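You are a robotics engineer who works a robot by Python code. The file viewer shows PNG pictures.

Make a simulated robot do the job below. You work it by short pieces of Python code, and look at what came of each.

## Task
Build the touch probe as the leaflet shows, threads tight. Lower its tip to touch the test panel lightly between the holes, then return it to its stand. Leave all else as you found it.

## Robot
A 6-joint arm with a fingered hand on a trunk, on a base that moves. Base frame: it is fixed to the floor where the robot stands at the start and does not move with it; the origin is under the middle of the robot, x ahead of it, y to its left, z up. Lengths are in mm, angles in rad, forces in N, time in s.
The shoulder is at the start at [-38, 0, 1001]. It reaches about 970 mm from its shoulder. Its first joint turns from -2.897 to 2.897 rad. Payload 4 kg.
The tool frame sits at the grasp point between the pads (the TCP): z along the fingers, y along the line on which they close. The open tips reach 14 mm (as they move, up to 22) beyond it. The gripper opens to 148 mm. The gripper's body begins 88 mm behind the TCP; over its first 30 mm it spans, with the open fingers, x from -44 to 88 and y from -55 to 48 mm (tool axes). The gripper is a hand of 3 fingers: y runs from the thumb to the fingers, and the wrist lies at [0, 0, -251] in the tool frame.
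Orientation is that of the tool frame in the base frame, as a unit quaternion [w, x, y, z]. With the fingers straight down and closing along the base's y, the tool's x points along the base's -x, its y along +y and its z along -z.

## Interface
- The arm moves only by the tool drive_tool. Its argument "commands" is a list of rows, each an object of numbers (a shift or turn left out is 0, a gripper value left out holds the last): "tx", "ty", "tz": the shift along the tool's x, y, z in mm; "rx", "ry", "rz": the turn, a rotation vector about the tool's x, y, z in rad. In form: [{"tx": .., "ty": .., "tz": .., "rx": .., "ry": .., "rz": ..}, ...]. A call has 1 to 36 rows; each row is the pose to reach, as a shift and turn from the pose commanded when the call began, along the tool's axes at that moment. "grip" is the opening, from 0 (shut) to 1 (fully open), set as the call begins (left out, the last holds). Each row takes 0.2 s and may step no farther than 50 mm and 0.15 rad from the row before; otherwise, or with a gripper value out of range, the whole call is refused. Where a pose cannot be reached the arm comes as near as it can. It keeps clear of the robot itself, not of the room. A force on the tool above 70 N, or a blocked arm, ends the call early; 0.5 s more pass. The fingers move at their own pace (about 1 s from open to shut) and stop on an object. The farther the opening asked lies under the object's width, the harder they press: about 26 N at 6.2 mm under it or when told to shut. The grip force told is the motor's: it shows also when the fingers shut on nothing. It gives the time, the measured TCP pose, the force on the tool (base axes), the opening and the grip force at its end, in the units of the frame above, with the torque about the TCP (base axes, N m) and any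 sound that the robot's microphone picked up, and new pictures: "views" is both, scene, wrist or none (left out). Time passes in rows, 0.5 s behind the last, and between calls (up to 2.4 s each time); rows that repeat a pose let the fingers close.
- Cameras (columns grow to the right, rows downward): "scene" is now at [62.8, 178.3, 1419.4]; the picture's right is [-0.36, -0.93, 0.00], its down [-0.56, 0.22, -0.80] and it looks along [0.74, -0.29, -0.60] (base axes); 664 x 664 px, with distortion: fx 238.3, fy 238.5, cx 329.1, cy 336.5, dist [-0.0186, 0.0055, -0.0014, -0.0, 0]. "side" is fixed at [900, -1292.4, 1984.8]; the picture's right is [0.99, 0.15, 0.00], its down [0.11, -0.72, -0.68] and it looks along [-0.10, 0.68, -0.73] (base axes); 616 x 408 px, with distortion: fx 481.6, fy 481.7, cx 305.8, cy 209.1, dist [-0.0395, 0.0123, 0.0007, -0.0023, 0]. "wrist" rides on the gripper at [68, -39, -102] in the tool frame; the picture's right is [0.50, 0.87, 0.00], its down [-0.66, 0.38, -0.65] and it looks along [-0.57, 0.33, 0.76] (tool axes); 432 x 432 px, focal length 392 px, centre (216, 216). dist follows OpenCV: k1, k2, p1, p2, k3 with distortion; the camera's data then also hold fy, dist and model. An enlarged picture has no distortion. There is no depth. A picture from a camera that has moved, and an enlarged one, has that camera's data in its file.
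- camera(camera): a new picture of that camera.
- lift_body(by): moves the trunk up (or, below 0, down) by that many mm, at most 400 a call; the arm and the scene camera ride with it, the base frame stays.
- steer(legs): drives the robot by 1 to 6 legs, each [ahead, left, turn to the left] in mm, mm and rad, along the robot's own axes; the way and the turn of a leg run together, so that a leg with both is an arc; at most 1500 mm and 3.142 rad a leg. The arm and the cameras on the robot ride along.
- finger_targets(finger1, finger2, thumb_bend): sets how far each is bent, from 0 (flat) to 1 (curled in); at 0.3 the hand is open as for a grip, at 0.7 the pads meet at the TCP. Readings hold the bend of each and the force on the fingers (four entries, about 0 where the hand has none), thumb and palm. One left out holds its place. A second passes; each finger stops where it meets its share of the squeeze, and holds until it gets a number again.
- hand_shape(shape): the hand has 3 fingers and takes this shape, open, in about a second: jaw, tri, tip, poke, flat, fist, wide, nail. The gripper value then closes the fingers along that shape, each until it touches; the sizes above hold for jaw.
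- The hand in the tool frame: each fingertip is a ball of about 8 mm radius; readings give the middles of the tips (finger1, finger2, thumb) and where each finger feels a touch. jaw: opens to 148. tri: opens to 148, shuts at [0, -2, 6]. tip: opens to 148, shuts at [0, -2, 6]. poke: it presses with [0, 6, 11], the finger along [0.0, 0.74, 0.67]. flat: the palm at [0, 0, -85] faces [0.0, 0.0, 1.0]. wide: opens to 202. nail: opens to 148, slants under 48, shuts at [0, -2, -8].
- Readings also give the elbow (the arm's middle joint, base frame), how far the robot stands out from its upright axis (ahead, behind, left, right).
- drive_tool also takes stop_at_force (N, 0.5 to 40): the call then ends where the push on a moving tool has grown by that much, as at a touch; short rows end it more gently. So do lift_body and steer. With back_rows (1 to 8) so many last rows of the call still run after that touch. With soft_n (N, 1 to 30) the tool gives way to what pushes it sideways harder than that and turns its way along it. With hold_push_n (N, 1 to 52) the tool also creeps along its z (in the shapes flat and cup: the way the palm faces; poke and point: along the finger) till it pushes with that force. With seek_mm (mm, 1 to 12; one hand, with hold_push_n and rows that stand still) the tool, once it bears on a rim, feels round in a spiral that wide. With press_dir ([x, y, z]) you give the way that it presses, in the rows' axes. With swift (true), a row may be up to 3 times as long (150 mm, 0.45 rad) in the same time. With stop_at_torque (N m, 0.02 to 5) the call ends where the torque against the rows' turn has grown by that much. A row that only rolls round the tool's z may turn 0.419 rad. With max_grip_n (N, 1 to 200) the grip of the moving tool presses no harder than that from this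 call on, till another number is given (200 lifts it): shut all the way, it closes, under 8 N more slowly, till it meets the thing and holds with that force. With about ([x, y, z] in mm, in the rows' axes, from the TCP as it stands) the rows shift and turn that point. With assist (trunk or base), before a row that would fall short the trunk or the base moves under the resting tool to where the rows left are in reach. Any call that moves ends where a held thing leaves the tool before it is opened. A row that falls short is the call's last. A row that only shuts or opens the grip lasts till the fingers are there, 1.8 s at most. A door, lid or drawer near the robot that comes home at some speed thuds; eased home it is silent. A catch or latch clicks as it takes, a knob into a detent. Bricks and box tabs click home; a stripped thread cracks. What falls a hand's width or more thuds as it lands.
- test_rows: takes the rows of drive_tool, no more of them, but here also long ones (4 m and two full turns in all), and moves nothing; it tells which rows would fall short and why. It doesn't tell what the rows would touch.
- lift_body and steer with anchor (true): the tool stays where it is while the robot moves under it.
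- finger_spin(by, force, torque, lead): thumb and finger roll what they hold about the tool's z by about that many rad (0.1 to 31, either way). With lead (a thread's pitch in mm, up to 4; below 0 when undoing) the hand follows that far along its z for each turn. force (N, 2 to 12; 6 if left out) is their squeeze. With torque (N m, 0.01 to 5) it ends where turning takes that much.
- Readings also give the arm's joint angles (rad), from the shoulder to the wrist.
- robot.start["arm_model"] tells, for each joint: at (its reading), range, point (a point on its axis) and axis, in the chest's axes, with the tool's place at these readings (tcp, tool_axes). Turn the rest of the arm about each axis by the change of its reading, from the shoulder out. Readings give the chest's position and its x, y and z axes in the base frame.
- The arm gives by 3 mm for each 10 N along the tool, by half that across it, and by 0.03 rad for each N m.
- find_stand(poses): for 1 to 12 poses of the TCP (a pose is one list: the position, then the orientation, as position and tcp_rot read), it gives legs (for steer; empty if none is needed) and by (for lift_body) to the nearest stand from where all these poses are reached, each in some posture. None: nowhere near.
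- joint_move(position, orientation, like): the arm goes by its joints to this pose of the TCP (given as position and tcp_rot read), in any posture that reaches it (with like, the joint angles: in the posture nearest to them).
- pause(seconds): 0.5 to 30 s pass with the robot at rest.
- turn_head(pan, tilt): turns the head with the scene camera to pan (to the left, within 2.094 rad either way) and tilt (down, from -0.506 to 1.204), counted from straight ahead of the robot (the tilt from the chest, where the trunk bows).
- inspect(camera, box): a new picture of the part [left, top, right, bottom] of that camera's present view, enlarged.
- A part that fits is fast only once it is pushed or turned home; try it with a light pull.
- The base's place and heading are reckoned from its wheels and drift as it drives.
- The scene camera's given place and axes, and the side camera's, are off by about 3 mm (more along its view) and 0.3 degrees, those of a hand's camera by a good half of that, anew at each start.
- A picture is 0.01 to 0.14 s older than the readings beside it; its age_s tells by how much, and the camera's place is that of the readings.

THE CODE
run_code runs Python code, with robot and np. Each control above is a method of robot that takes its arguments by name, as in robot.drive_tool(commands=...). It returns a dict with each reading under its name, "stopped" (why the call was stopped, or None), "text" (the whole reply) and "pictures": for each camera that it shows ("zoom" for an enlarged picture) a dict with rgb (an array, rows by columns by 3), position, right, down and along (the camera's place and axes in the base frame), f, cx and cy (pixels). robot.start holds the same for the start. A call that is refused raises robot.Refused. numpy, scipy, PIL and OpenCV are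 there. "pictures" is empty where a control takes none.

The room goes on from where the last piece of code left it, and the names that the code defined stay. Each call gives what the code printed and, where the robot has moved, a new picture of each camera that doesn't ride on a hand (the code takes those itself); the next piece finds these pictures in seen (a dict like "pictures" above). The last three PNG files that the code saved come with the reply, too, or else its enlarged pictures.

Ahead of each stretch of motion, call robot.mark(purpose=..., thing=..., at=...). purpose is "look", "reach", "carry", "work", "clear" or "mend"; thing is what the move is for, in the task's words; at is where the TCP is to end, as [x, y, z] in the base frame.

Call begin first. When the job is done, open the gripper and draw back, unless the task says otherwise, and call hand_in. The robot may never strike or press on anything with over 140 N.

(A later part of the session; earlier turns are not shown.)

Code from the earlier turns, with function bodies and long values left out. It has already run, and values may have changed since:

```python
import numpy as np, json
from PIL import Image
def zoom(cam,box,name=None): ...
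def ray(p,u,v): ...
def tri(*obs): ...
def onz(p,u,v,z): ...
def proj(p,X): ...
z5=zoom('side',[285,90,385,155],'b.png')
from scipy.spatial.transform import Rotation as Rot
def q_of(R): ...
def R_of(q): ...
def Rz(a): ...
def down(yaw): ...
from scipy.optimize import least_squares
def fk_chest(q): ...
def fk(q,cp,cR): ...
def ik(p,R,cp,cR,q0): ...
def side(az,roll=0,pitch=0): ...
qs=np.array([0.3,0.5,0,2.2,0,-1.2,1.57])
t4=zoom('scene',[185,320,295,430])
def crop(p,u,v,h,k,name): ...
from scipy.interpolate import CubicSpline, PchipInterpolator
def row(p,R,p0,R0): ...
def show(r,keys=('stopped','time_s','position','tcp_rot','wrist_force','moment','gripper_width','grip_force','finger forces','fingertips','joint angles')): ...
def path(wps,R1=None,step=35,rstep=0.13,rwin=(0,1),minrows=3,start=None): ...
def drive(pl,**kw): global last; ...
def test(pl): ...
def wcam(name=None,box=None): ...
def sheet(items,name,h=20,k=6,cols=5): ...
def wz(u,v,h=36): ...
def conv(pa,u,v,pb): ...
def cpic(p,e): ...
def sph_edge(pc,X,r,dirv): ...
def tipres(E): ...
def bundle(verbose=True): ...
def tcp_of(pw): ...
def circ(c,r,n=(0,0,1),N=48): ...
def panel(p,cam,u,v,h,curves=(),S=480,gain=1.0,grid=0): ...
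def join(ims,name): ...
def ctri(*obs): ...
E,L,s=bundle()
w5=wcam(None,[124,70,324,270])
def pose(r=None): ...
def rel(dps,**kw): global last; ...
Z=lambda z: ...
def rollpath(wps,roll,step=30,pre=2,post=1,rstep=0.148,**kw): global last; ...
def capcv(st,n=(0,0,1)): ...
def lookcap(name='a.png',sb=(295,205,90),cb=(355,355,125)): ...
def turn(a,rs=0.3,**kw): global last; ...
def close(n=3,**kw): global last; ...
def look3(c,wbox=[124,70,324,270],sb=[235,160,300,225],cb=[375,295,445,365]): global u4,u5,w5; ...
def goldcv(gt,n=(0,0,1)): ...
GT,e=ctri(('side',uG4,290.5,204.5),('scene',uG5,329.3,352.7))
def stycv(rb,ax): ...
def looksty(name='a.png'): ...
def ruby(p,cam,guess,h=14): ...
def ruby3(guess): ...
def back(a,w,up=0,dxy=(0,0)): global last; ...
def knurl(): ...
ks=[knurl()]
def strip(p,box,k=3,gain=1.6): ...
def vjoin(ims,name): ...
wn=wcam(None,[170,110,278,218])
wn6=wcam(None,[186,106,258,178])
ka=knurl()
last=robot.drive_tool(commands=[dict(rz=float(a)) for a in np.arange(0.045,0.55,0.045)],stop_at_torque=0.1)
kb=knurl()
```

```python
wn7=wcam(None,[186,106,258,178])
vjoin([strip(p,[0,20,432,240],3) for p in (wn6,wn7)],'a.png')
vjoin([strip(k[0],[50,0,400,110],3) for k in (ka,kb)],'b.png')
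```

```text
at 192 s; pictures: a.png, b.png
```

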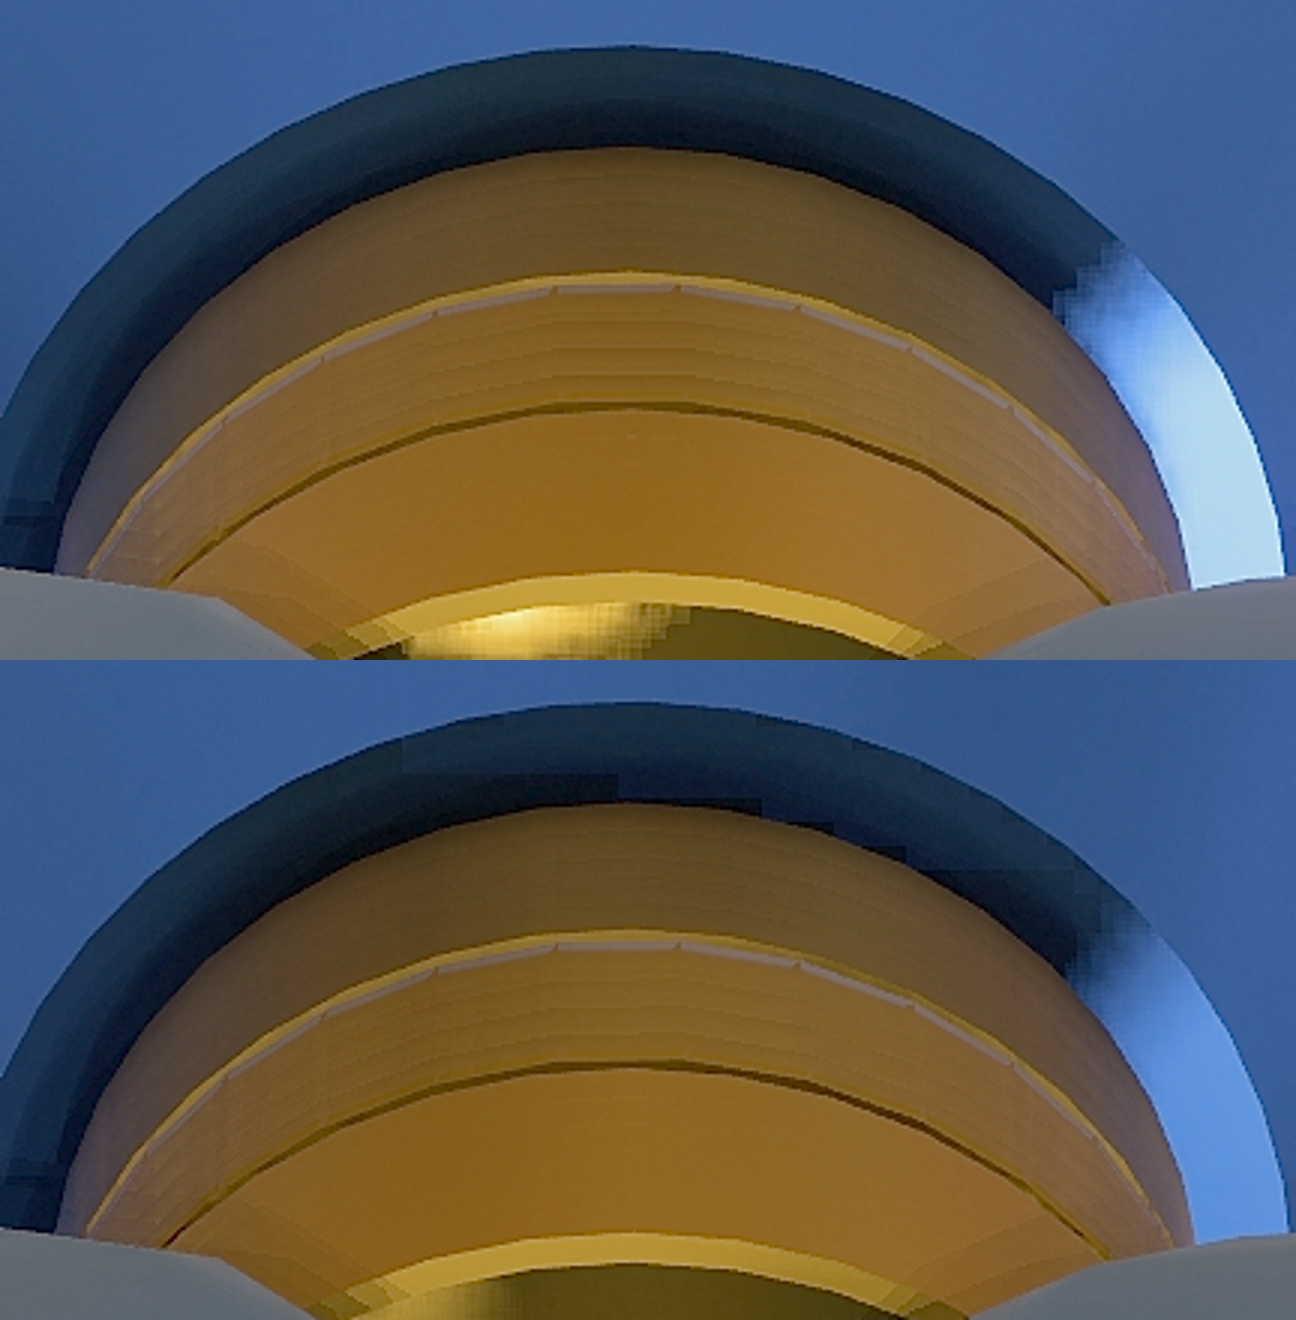

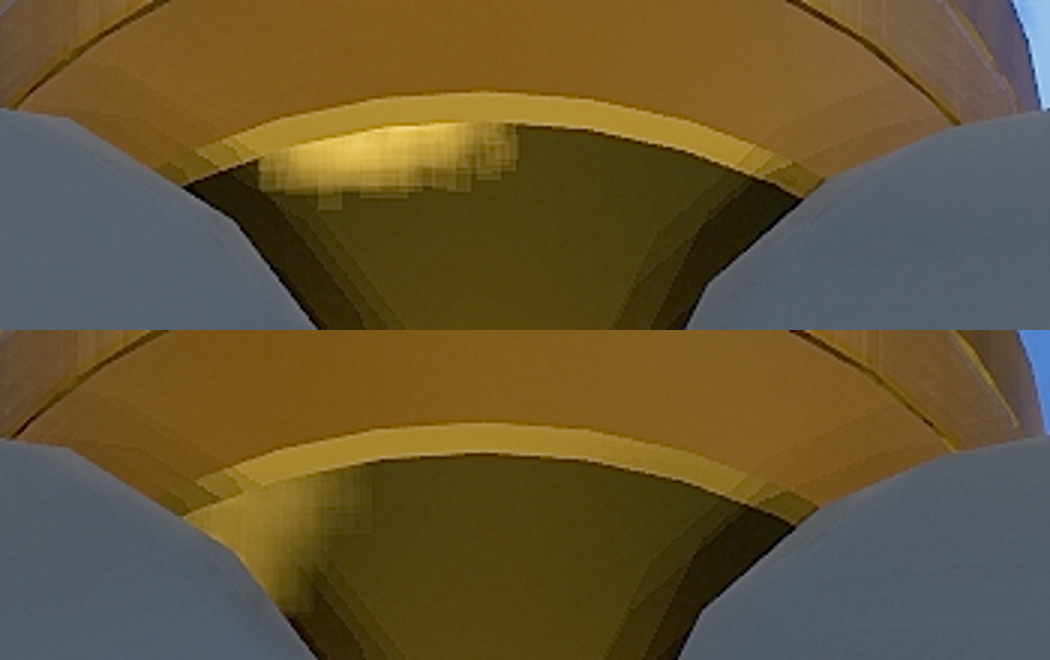

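```python
def lookprobe(name):
    a=zoom('side',[235,165,300,230]);b=zoom('scene',[372,310,442,380])
    return a,b
pa=lookprobe(0)
r=rel([[0,0,1],[0,0,2],[0,0,3],[0,0,3.5],[0,0,3.5],[0,0,3.5]],stop_at_force=6);show(r,('stopped','position','wrist_force','moment'))
pb=lookprobe(0)
join([panel(x[0],'side',295,250,125,[],S=640,grid=20) for x in (pa,pb)],'a.png')
join([panel(x[1],'scene',335,340,170,[],S=640,grid=20) for x in (pa,pb)],'b.png')
```

```text
stopped : None
position : [644.3, -351.4, 1035.3]
wrist_force : [-0.1, 0.5, -1.9]
moment : [0.02, 0.03, 0.09]
EXTRA ['mean force: [-0.38, -0.15, -2.6]', 'touch: [[4.7, 2.6, 5.7], [-5.5, 3.5, 6.6], [-0.5, -6.3, 5.0]]', "joints allow a turn about the tool's z of: [0.524, -5.236]"]
at 194 s; pictures: scene, side, a.png, b.png
```

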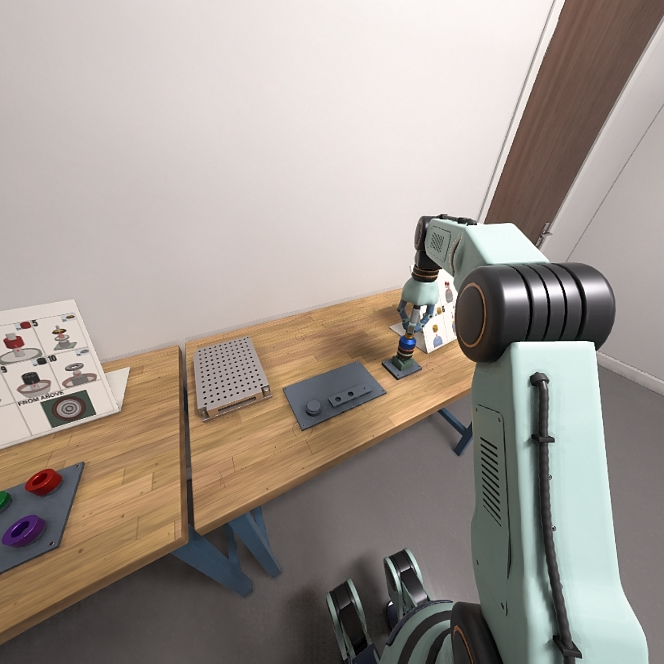

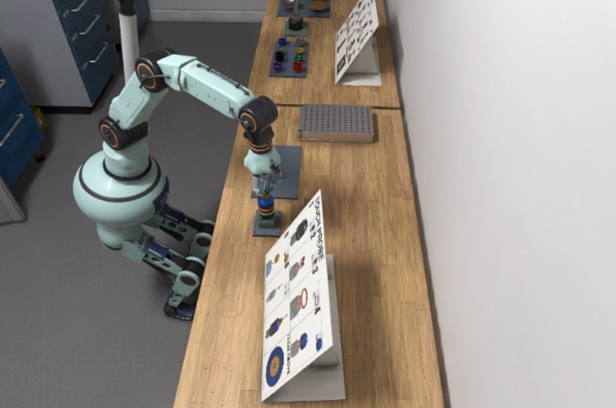

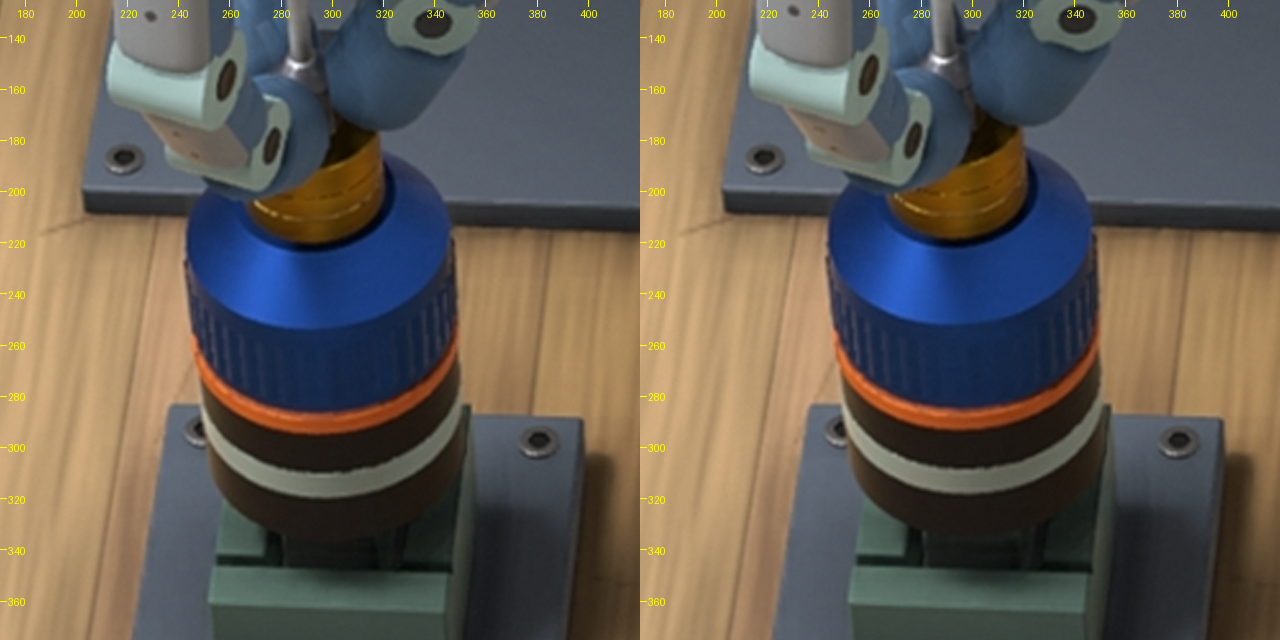

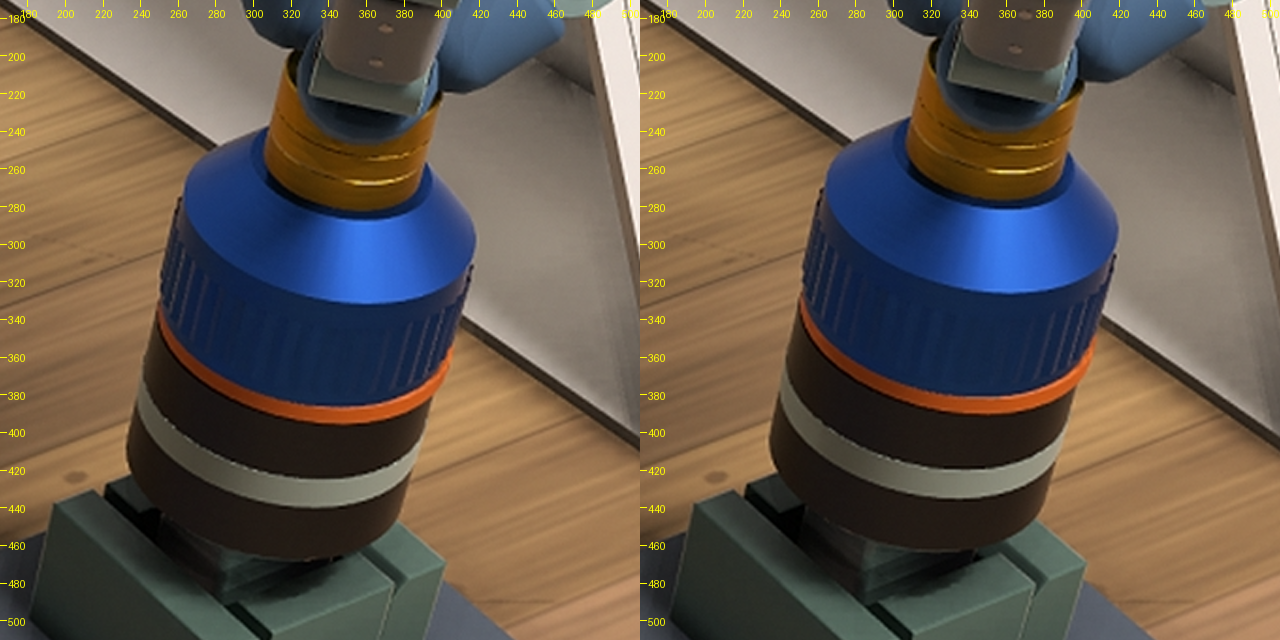

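```python
r=rel([[0,0,-1.5],[0,0,-3.0]],stop_at_force=6);show(r,('stopped','wrist_force'))
robot.mark(purpose='clear',thing='stylus',at=[644,-351.5,1105])
r=rel([[0,0,0],[0,0,0],[0,0,8],[0,0,25],[0,0,50],[0,0,70]],grip=28/148);show(r,('stopped','position','bend','fingertips','joint angles','chest position','chest axes'))
pa=(zoom('side',[235,160,305,240]),zoom('scene',[368,300,448,380]))
join([panel(pa[0],'side',290,215,200,[],S=800,grid=20),panel(pa[1],'scene',325,360,290,[],S=800,grid=40)],'a.png')
Image.fromarray(t4['rgb']).save('b.png')
```

```text
stopped : None
wrist_force : [-1.2, 0.7, 0.4]
EXTRA ['touch: [[4.2, 3.6, 4.8], [-5.3, 3.2, 6.2], [0.8, -7.0, 5.5]]', "joints allow a turn about the tool's z of: [0.524, -5.236]"]
stopped : None
position : [644.3, -352.6, 1103.8]
bend : [0.62, 0.63, 0.63]
fingertips : [[19.0, 10.2, 6.0], [-19.2, 11.9, 6.2], [0.1, -21.7, 6.0]]
joint angles : [0.497, 0.438, 0.0, 0.864, 0.096, 1.669, 2.361]
chest position : [82.4, -104.3, 1006.8]
chest axes : [[0.9806, -0.0036, -0.1961], [0.0037, 1.0, 0.0], [0.1961, -0.0007, 0.9806]]
EXTRA ["joints allow a turn about the tool's z of: [0.524, -5.236]"]
at 197 s; pictures: scene, side, a.png, b.png
```

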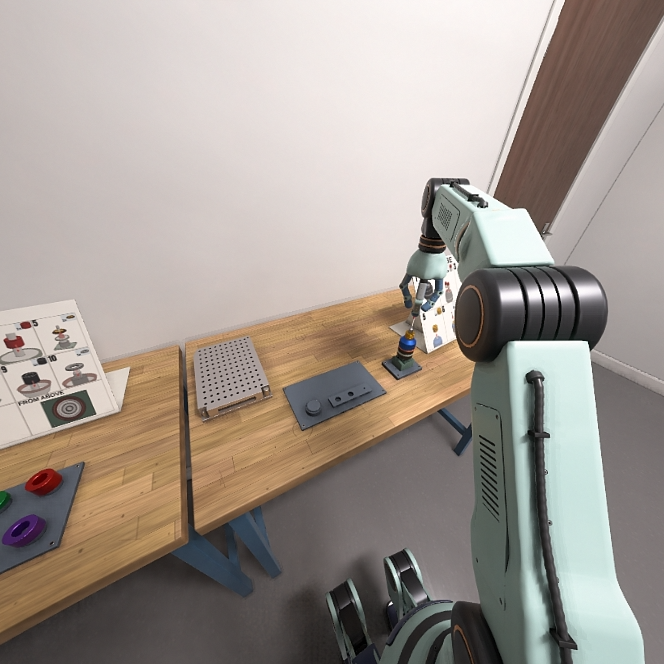

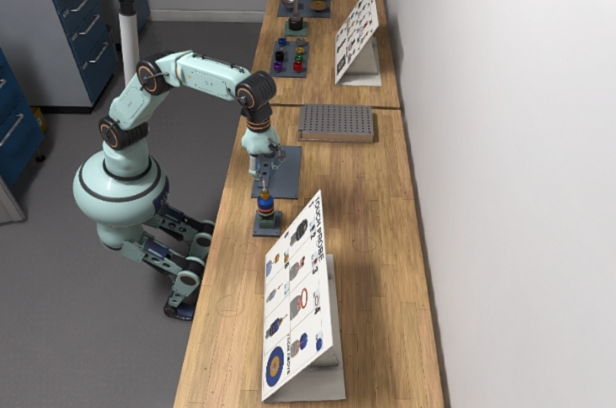

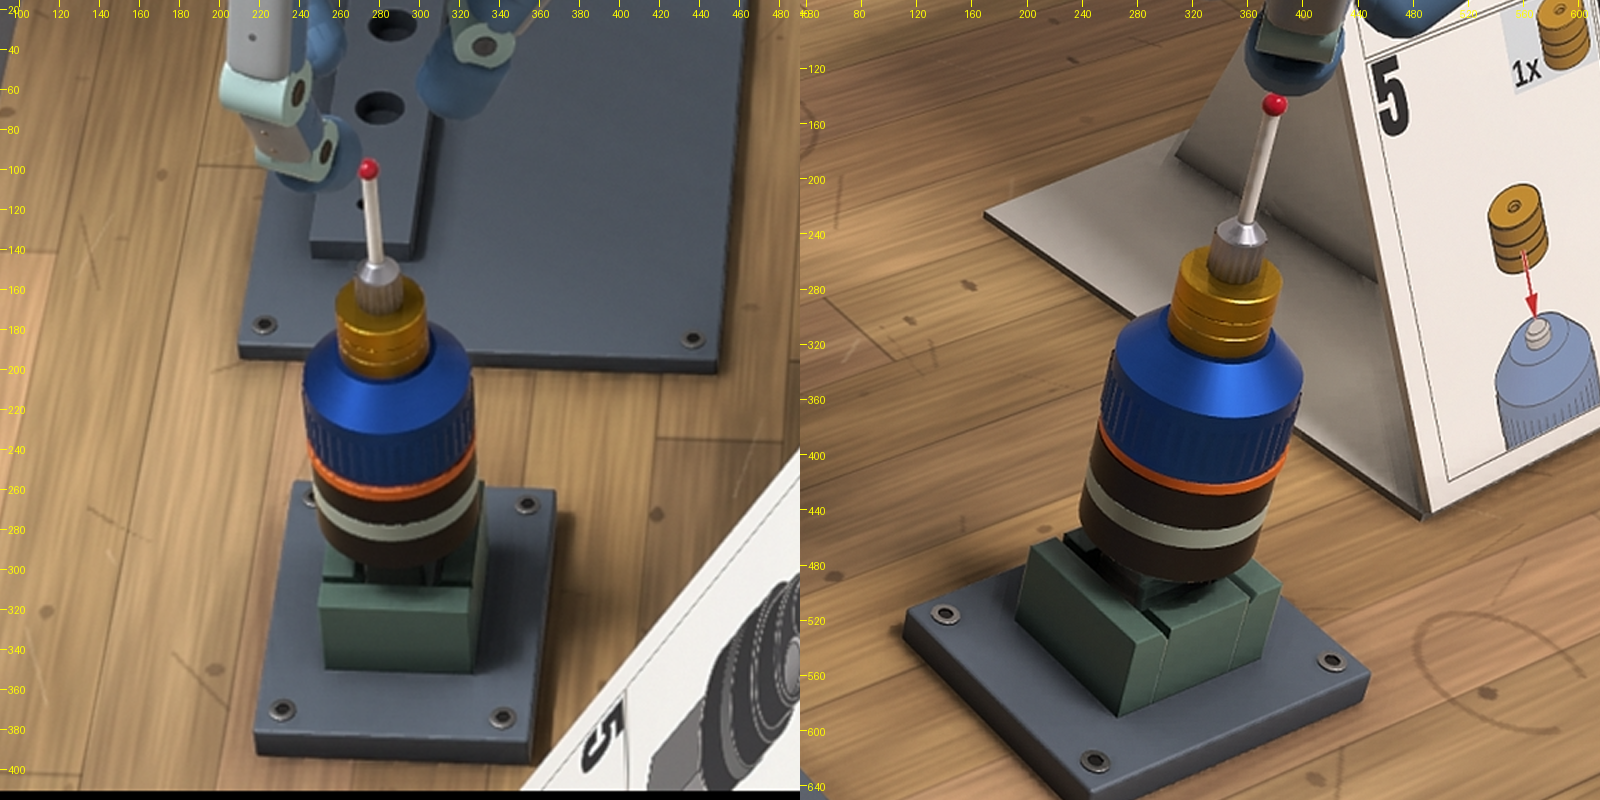

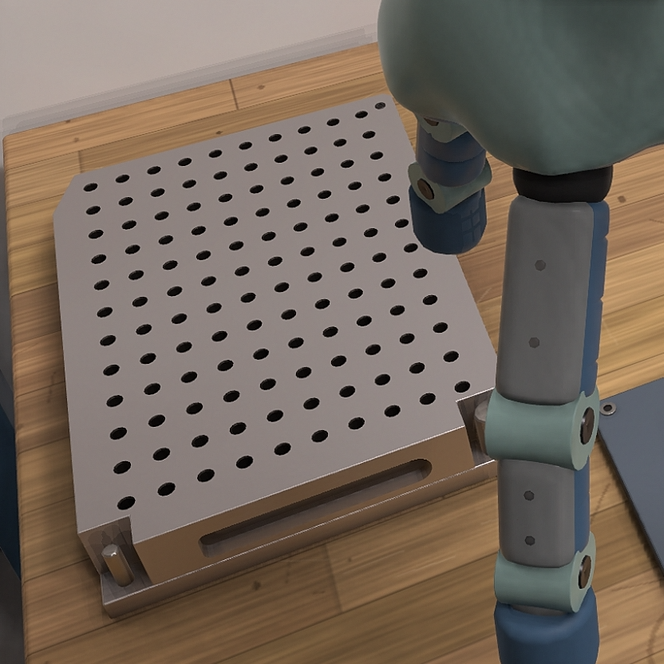

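```python
PC={}
for nm,a,b in [('FL',(90.5,187),(508,116)),('FR',(362,114),(517,261)),('NL',(126,502.5),(132,106)),('NR',(462,386),(120,249))]:
    PC[nm],e=ctri(('scene',t4,*a),('side',z5,*b));print(nm,PC[nm],e)
print('pitch',np.linalg.norm(PC['FL']-PC['NL'])/11,np.linalg.norm(PC['NR']-PC['NL'])/9)
sd,sc=pa
def pz(p,cam,u,v,z): return onz(cpic(p,E[cam]),u+.5,v+.5,z)
def S(x,y): return (290+(x-399.5)/2,215+(y-399.5)/2)
def Cc(x,y): return (325+(x-800-399.5)*290/400,360+(y-399.5)*290/400)
print('block near-right top',ctri(('side',sd,*S(318,611)),('scene',sc,*Cc(1282,581))))
print('block near-right bottom',ctri(('side',sd,*S(326,668)),('scene',sc,*Cc(1261,658))))
for nm,x,y in [('NL',1136,642),('FL',1030,546),('NR',1282,581)]: print(nm,pz(sc,'scene',*Cc(x,y),922))
print('FR',pz(sd,'side',*S(470,615),922))
print('ruby',ctri(('side',sd,*S(369,169)),('scene',sc,*Cc(1274.5,104))))
PB=np.array([643.5,-351.4,0])
cv=[circ(PB+Z(934),23.3),circ(PB+Z(990.7),23.3),circ(PB+Z(938),23.3)]
join([panel(sd,'side',285,270,75,cv,S=600),panel(sc,'scene',310,450,110,cv,S=600,gain=1.4)],'a.png')
```

```text
FL [912.5 243.8 919.8] [0.2 0.2]
FR [925.6 100.5 920. ] [0.1 0.1]
NL [682.2 222.2 919.5] [0.1 0.1]
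NR [695.5  79.3 919.8] [0.1 0.1]
pitch 21.028265118271108 15.946434254468885
block near-right top (array([ 625. , -380.6,  919.5]), array([0.4, 0.4]))
block near-right bottom (array([ 624.4, -379.3,  892.2]), array([0.5, 0.5]))
NL [ 617.8 -326.8  922. ]
FL [ 660.6 -322.4  922. ]
NR [ 623.3 -378.2  922. ]
FR [ 668.9 -378.3  922. ]
ruby (array([ 643.3, -351.8, 1069.6]), array([0.3, 0.3]))
at 197 s; pictures: a.png
```

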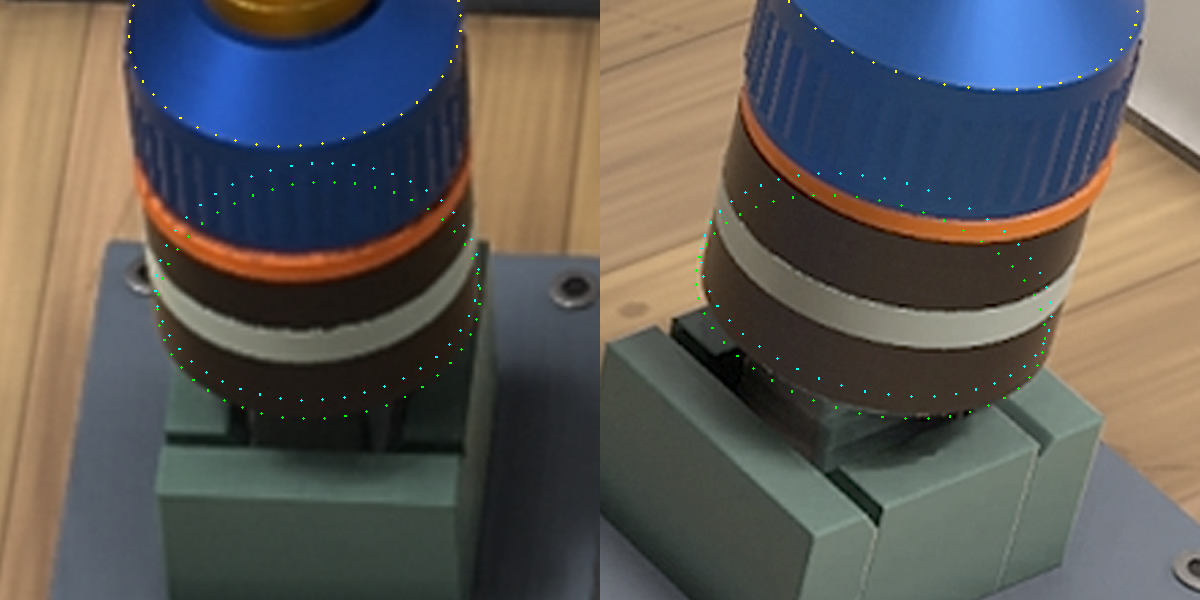

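```python
cp=np.array(last['chest position']);cR=Rot.from_matrix(np.array(last['chest axes']).T).as_matrix()
qn=np.array(last['joint angles']);pn,Rn=pose()
pm,Rm,_=fk(qn,cp,cR);print('model err',pm-pn,Rot.from_matrix(Rm.T@Rn).as_rotvec())
AZ=-0.41;RG=side(AZ)
PG=PB+Z(962)-RG@[0,-19,5]
PRE=PB+Z(966)-RG@[0,-28,42]
for nm,p in [('grasp',PG),('pre',PRE)]:
    q,e=ik(p,RG,cp,cR,qs);print(nm,p,q,round(e,2))
qe,_=ik(PRE,RG,cp,cR,qs)
def hand_spheres(rho=(22,22,73)):
    S=[]
    for a,r in zip((30,150,270),rho):
        d=np.array([np.cos(np.radians(a)),np.sin(np.radians(a)),0])
        pip=np.interp(r,[8,22,38,82],[45,52,58,58]);dip=r+np.interp(r,[8,22,38,82],[16,14,10,-6])
        pts=[r*d+[0,0,6],dip*d+[0,0,np.interp(r,[8,82],[-4,-12])],pip*d+[0,0,np.interp(r,[8,82],[-28,-38])],36*d+[0,0,-85]]
        for i in range(3):
            for t in np.linspace(0,1,4): S.append((pts[i]*(1-t)+pts[i+1]*t,10.5))
    S+=[(np.array([0,0,-110.]),50),(np.array([0,0,-170.]),42),(np.array([0,0,-251.]),62),(np.array([72,-41,-106.]),22)]
    return S
def dcyl(X,c,r,z0,z1):
    a=np.hypot(*(X[:2]-c[:2]))-r;b=max(z0-X[2],X[2]-z1)
    return np.hypot(max(a,0),max(b,0))+min(max(a,b),0)
def dbox(X,c,h,yaw,z0,z1):
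    l=Rz(-yaw)[:2,:2]@(X[:2]-np.array(c[:2]));d=np.r_[np.abs(l)-h,max(z0-X[2],X[2]-z1)]
    return np.linalg.norm(np.maximum(d,0))+min(d.max(),0)
def dseg(X,a,b):
    a=np.array(a,float);b=np.array(b,float);t=np.clip((X-a)@(b-a)/((b-a)@(b-a)),0,1);return np.linalg.norm(X-a-t*(b-a))
OB={'barrel':lambda X:dcyl(X,PB,24,934,1001),'gold':lambda X:dcyl(X,PB,12.5,1001,1020),'stylus':lambda X:dcyl(X,PB,6.5,1020,1073),
    'block':lambda X:dbox(X,PB,np.array([22,26.5]),0.098,880,920),'plate':lambda X:dbox(X,PB,np.array([39,50]),0.098,880,893),
    'table':lambda X:dbox(X,[800,-250],np.array([335,600]),0.098,840,883),'tray':lambda X:dbox(X,[630,-111],np.array([74,130]),0.098,880,908),
    'panel':lambda X:dbox(X,[798,161],np.array([135,88]),0.098,880,920),'leaflet':lambda X:dseg(X,[663,-470,884],[811,-446,1145])}
def clear(pl,S,skip=()):
    out={}
    for i,(p,R) in enumerate(pl):
        for c,r in S:
            X=p+R@c
            for k,f in OB.items():
                if k in skip: continue
                d=f(X)-r
                if k not in out or d<out[k][0]: out[k]=(round(float(d),1),i)
    return out
def swing(P,qa,qb,Ra,Rb,n,pw=(0,1)):
    """TCP along P; pitch goes evenly, joints 5 and 7 are led evenly so that the wrist passes its stretch calmly"""
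    P=np.array(P,float);d=np.r_[0,np.cumsum(np.linalg.norm(np.diff(P,axis=0),axis=1))];cs=PchipInterpolator(d/d[-1],P,axis=0)
    pa_=np.arcsin(np.clip(-Ra[2,2],-1,1));pb_=np.arcsin(np.clip(-Rb[2,2],-1,1))
    def pit(q):
        _,R,_=fk(q,cp,cR);h=np.array([np.cos(AZ),np.sin(AZ),0]);return np.arctan2(-R[2,2],R[:,2]@h)
    pa_,pb_=pit(qa),pit(qb)
    ea=P[0]-fk(qa,cp,cR)[0];eb=P[-1]-fk(qb,cp,cR)[0]
    ra=Rot.from_matrix(fk(qa,cp,cR)[1].T@Ra).as_rotvec();rb=Rot.from_matrix(fk(qb,cp,cR)[1].T@Rb).as_rotvec()
    q=qa.copy();out=[];Q=[]
    for i in range(1,n+1):
        u=i/n;s=0.55*u+0.45*(3*u**2-2*u**3);w=np.clip((s-pw[0])/(pw[1]-pw[0]),0,1)
        q[4]=qa[4]+(qb[4]-qa[4])*w;q[6]=qa[6]+(qb[6]-qa[6])*w;tp=cs(s);pt=pa_+(pb_-pa_)*w
        def f(x):
            q[[0,1,3,5]]=x;return np.r_[fk(q,cp,cR)[0]+ea*(1-s)+eb*s-tp,300*(pit(q)-pt)]
        x=least_squares(f,q[[0,1,3,5]].copy()).x;q[[0,1,3,5]]=x
        out.append((tp,fk(q,cp,cR)[1]@Rot.from_rotvec(ra*(1-w)+rb*w).as_matrix()));Q.append(q.copy())
    return out,np.array(Q)
h=np.array([np.cos(AZ),np.sin(AZ),0]);lat=RG[:,1]
P=[pn,PB+Z(1098)-50*h+6*lat,PB+Z(1045)-74*h+18*lat,PB+Z(992)-64*h+26*lat,PRE]
pl,Q=swing(P,qn,qe,Rn,RG,20)
print(Q);print(clear(pl,hand_spheres()))
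print('steps',max(np.linalg.norm(Rot.from_matrix(a[1].T@b[1]).as_rotvec()) for a,b in zip(pl,pl[1:])))
print('at grasp',clear([(PG,RG)],hand_spheres((22,22,49))),clear([(PG+9*lat,RG)],hand_spheres()))
test(pl)
```

```text
model err [ 0.04  0.51 -0.01] [-0.  0. -0.]
grasp [ 631.34 -366.83  962.  ] [ 0.5   0.4   0.    2.4  -0.09 -1.41  1.68] 0.0
pre [ 593.82 -360.34  966.  ] [ 0.55  0.36  0.    2.51 -0.13 -1.48  1.69] 0.0
[[ 0.5   0.36  0.    1.    0.09  1.56  2.34]
 [ 0.49  0.28  0.    1.13  0.08  1.45  2.32]
 [ 0.49  0.19  0.    1.27  0.07  1.33  2.29]
 [ 0.49  0.11  0.    1.4   0.06  1.21  2.26]
 [ 0.48  0.03  0.    1.53  0.05  1.07  2.22]
 [ 0.48 -0.04  0.    1.65  0.04  0.94  2.18]
 [ 0.48 -0.1   0.    1.78  0.02  0.79  2.15]
 [ 0.48 -0.16  0.    1.91  0.01  0.62  2.11]
 [ 0.48 -0.2   0.    2.03 -0.    0.44  2.06]
 [ 0.48 -0.22  0.    2.15 -0.02  0.25  2.02]
 [ 0.48 -0.23  0.    2.26 -0.03  0.06  1.98]
 [ 0.49 -0.21  0.    2.34 -0.05 -0.14  1.94]
 [ 0.5  -0.17  0.    2.42 -0.06 -0.35  1.9 ]
 [ 0.51 -0.11  0.    2.48 -0.07 -0.56  1.86]
 [ 0.52 -0.04  0.    2.52 -0.08 -0.76  1.83]
 [ 0.53  0.05  0.    2.54 -0.1  -0.95  1.79]
 [ 0.54  0.14  0.    2.55 -0.11 -1.13  1.76]
 [ 0.54  0.22  0.    2.54 -0.12 -1.27  1.73]
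 [ 0.54  0.3   0.    2.53 -0.12 -1.39  1.71]
 [ 0.55  0.36  0.    2.51 -0.13 -1.48  1.69]]
{'barrel': (18.6, 19), 'gold': (33.1, 19), 'stylus': (19.4, 0), 'block': (28.7, 19), 'plate': (38.2, 19), 'table': (27.5, 19), 'tray': (63.1, 19), 'panel': (348.8, 17), 'leaflet': (120.4, 0)}
steps 0.11017737637800257
at grasp {'barrel': (-4.5, 0), 'gold': (15.0, 0), 'stylus': (31.2, 0), 'block': (1.5, 0), 'plate': (16.9, 0), 'table': (23.5, 0), 'tray': (50.4, 0), 'panel': (355.7, 0), 'leaflet': (93.2, 0)} {'barrel': (4.5, 0), 'gold': (22.5, 0), 'stylus': (38.2, 0), 'block': (6.3, 0), 'plate': (19.3, 0), 'table': (23.5, 0), 'tray': (58.1, 0), 'panel': (359.3, 0), 'leaflet': (88.3, 0)}
every row is in reach
fingertips at the last pose, as now bent (base frame): [[595.0, -372.0, 985.0], [595.0, -372.0, 947.0], [609.0, -342.0, 966.0]]
at 197 s; pictures: scene, side
```

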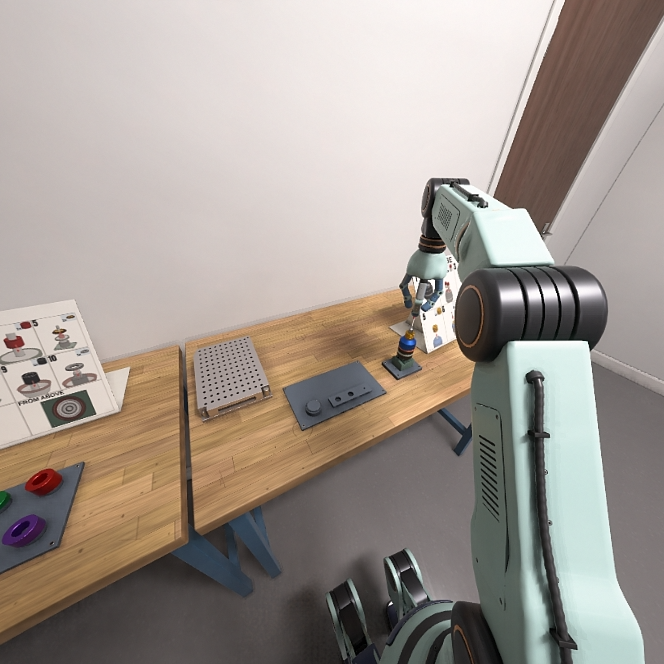

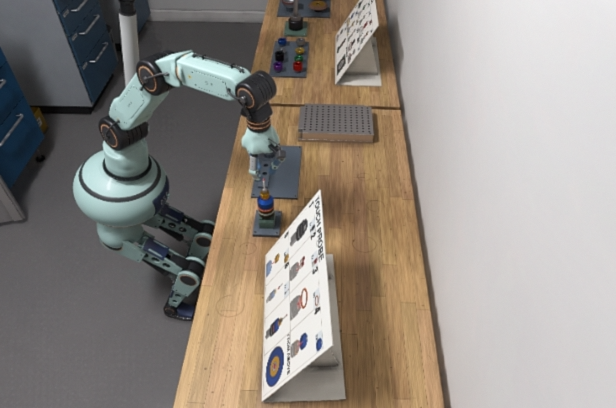

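```python
P=[pn,PB+Z(1098)-48*h+6*lat,PB+Z(1045)-69*h+18*lat,PB+Z(992)-57*h+26*lat,PRE]
pl,Q=swing(P,qn,qe,Rn,RG,20);print(Q[:,3].max(),clear(pl,hand_spheres((22,22,22))))
robot.mark(purpose='reach',thing='touch probe',at=[float(x) for x in PG])
r=drive(pl);show(r)
last=robot.finger_targets(thumb_bend=0.36);show(last,('stopped','position','bend','fingertips','chest position'))
p,R=pose();print(p,'probe axis in tool',R.T@(PB+Z(p[2])-p),'rot err',Rot.from_matrix(RG.T@R).as_rotvec())
w6=wcam('b.png');sd=zoom('side',[200,160,305,250]);sc=zoom('scene',[350,300,450,400])
join([panel(sd,'side',330,215,200,[],S=700,grid=40),panel(sc,'scene',332,332,330,[],S=700,grid=50)],'a.png')
```

```text
2.536270143212053 {'barrel': (2.0, 19), 'gold': (27.7, 15), 'stylus': (16.1, 1), 'block': (28.7, 19), 'plate': (38.2, 19), 'table': (27.5, 19), 'tray': (66.5, 19), 'panel': (363.1, 18), 'leaflet': (120.3, 0)}
stopped : None
time_s : 201.3
position : [594.3, -359.8, 967.5]
tcp_rot : [0.143, 0.693, -0.145, 0.692]
wrist_force : [0.1, -0.4, 0.1]
moment : [0.02, 0.0, -0.02]
gripper_width : 27.2
grip_force : 0.2
finger forces : [0.0, 0.1, 0.0, 0.1, 0.1, 0.0]
fingertips : [[19.0, 10.2, 6.0], [-19.2, 11.9, 6.2], [0.1, -21.7, 6.0]]
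joint angles : [0.545, 0.353, 0.0, 2.508, -0.129, -1.47, 1.689]
EXTRA ["joints allow a turn about the tool's z of: [1.222, -4.538]"]
stopped : None
position : [594.3, -360.0, 967.5]
bend : [0.62, 0.63, 0.38]
fingertips : [[19.0, 10.2, 6.0], [-19.2, 11.9, 6.2], [0.3, -72.9, 5.0]]
chest position : [82.4, -104.3, 1006.8]
EXTRA ['mean force: [-0.28, 0.3, 0.26]']
[ 594.66 -360.07  967.77] probe axis in tool [ -0.05 -27.5   41.28] rot err [-0. -0.  0.]
at 202 s; pictures: scene, side, b.png, a.png
```

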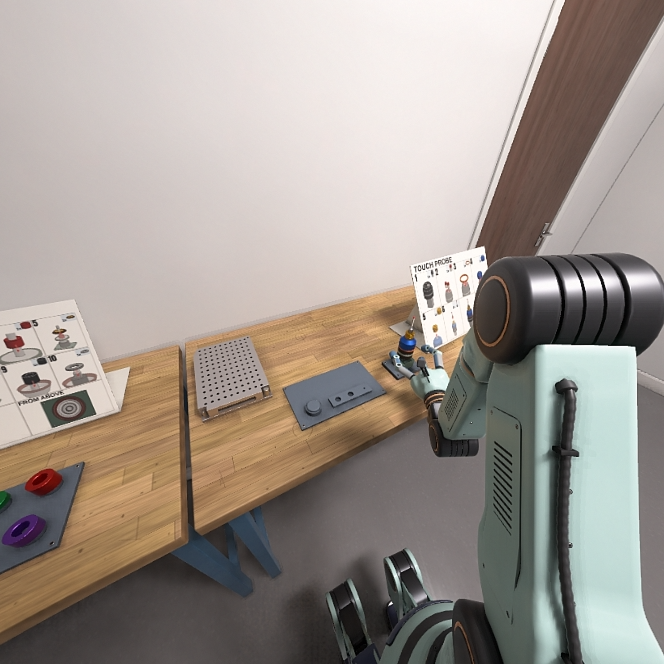

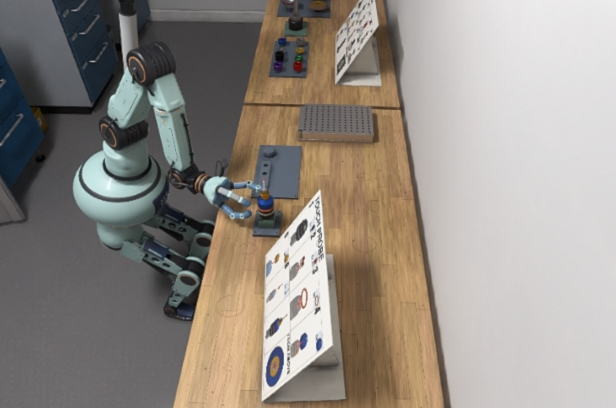

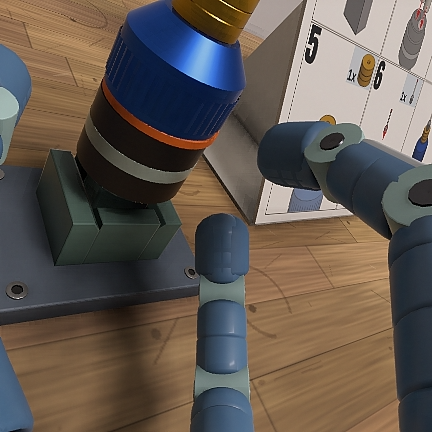

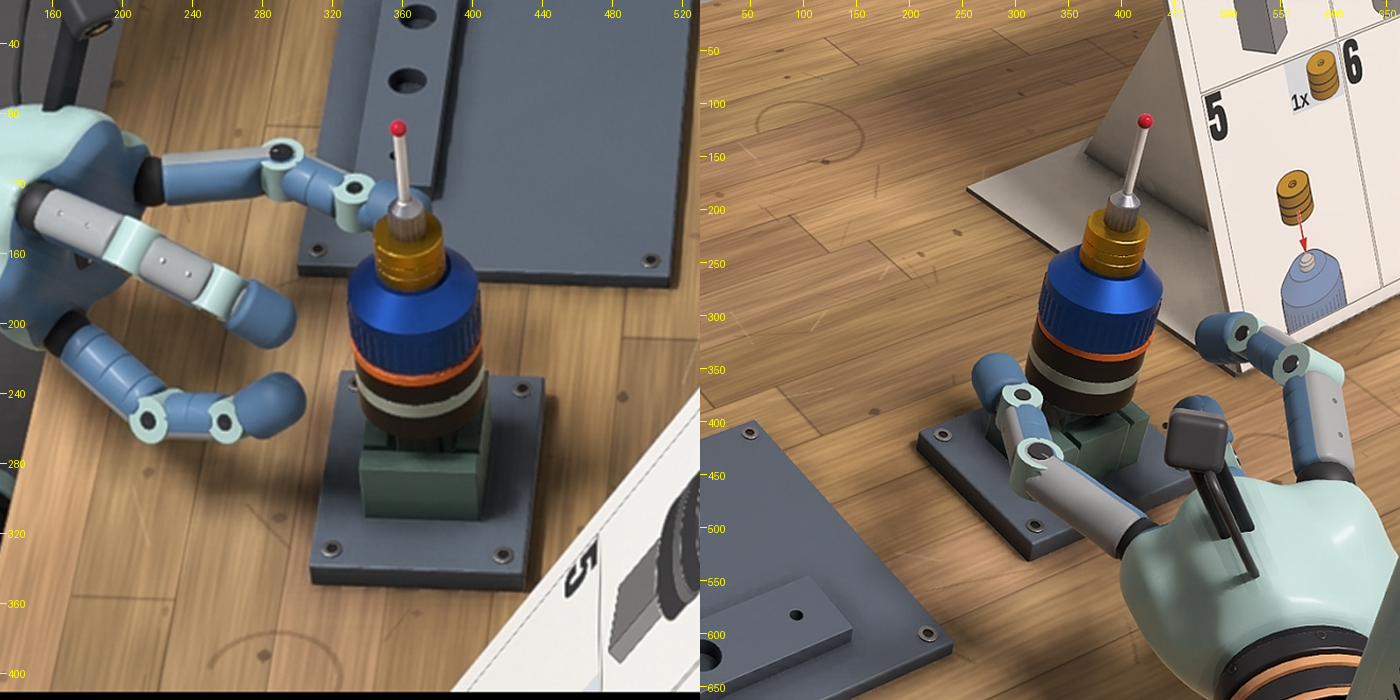

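```python
lf=zoom('scene',[405,240,495,330],'c.png')
p,R=pose();tips=np.array([p+R@np.array(t) for t in last['fingertips']])
cv=[circ(PB+Z(934.5),23.3),circ(PB+Z(990.7),23.3),tips,np.array([PB+Z(1069.6)])]
join([panel(w6,'wrist',216,170,170,cv,S=700)],'b.png')
join([panel(sd,'side',330,190,130,cv,S=700),panel(sc,'scene',400,290,190,cv,S=700)],'a.png')
```

```text
at 202 s; pictures: c.png, b.png, a.png
```

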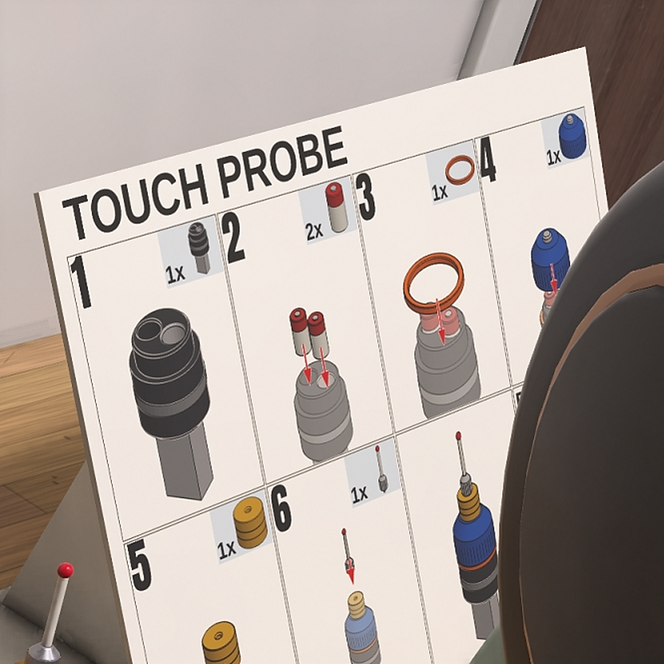

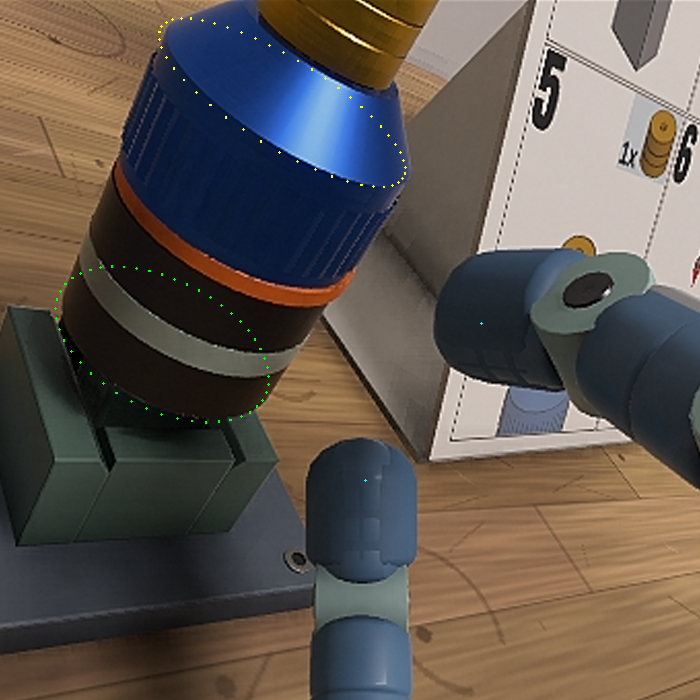

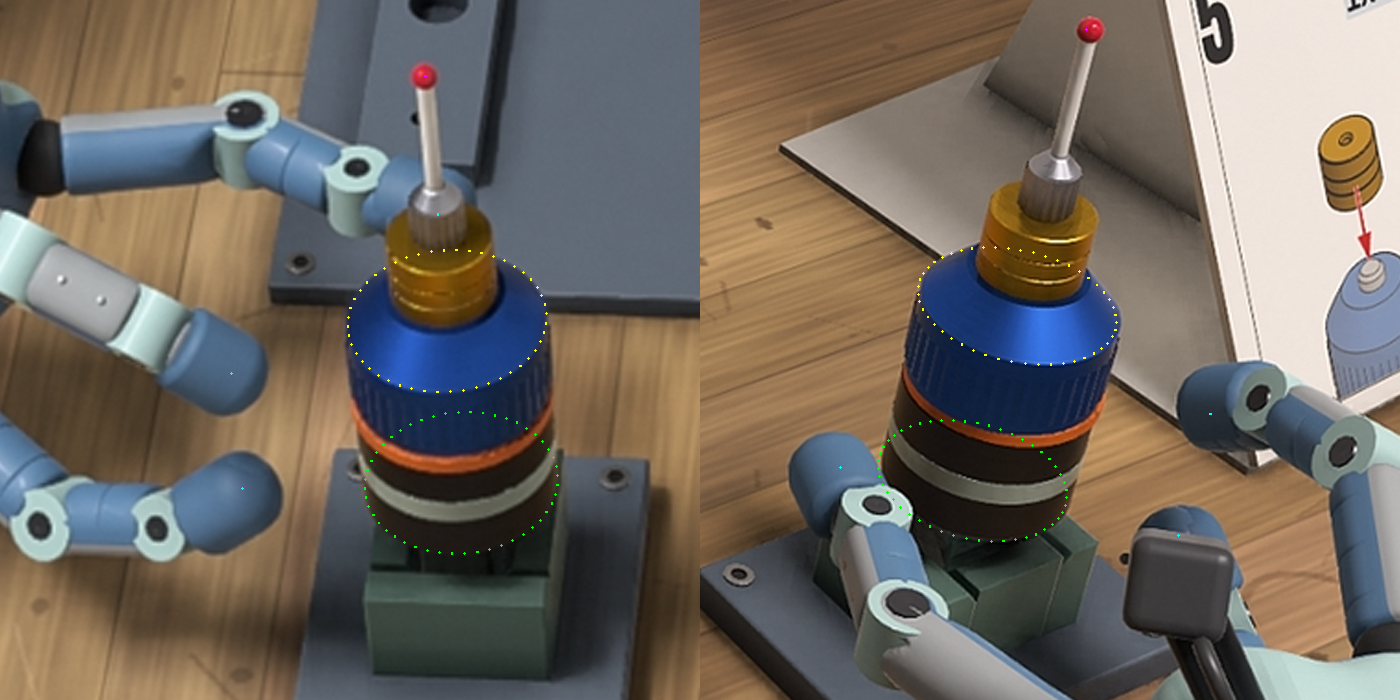

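```python
T=[(-1,0,5),(-2.5,0,14),(-4,0,24),(-4.7,-0.8,31),(-4.7,-2.8,35.3),(-4.7,-5,36.3),(-4.7,-6.5,36.3),(-4.7,-7.7,36.3)]
last=robot.drive_tool(commands=[dict(tx=float(a),ty=float(b),tz=float(c)) for a,b,c in T],stop_at_force=2.5,max_grip_n=16);show(last)
def lookside(name='a.png',extra=[]):
    global w6,sd,sc
    w6=wcam();sd=zoom('side',[220,160,305,245]);sc=zoom('scene',[365,300,450,385])
    p,R=pose();tips=np.array([p+R@np.array(t) for t in last['fingertips']])
    cv=[circ(PB+Z(934.5),23.3),circ(PB+Z(990.7),23.3),tips,np.array([PB+Z(1069.6)])]+extra
    join([panel(sd,'side',325,205,150,cv,S=560),panel(sc,'scene',335,340,230,cv,S=560),panel(w6,'wrist',216,216,216,[],S=560)],name)
    print(p,'stand axis in tool',R.T@(PB+Z(p[2])-p))
lookside()
```

```text
stopped : None
time_s : 204.7
position : [631.6, -367.2, 961.8]
tcp_rot : [0.142, 0.693, -0.145, 0.692]
wrist_force : [0.1, -1.4, 0.8]
moment : [0.0, -0.04, -0.02]
gripper_width : 72.6
grip_force : 0.3
finger forces : [0.3, 0.4, 0.0, 0.0, 0.1, 0.0]
fingertips : [[19.0, 10.2, 6.0], [-19.2, 11.9, 6.2], [-0.1, -74.6, 5.5]]
joint angles : [0.506, 0.398, 0.0, 2.396, -0.093, -1.405, 1.686]
EXTRA ['touch: [-, [-18.6, 4.0, 6.9], -]', "joints allow a turn about the tool's z of: [1.222, -4.538]"]
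[ 631.54 -366.83  961.06] stand axis in tool [ -0.06 -18.92   4.83]
at 205 s; pictures: scene, side, a.png
```

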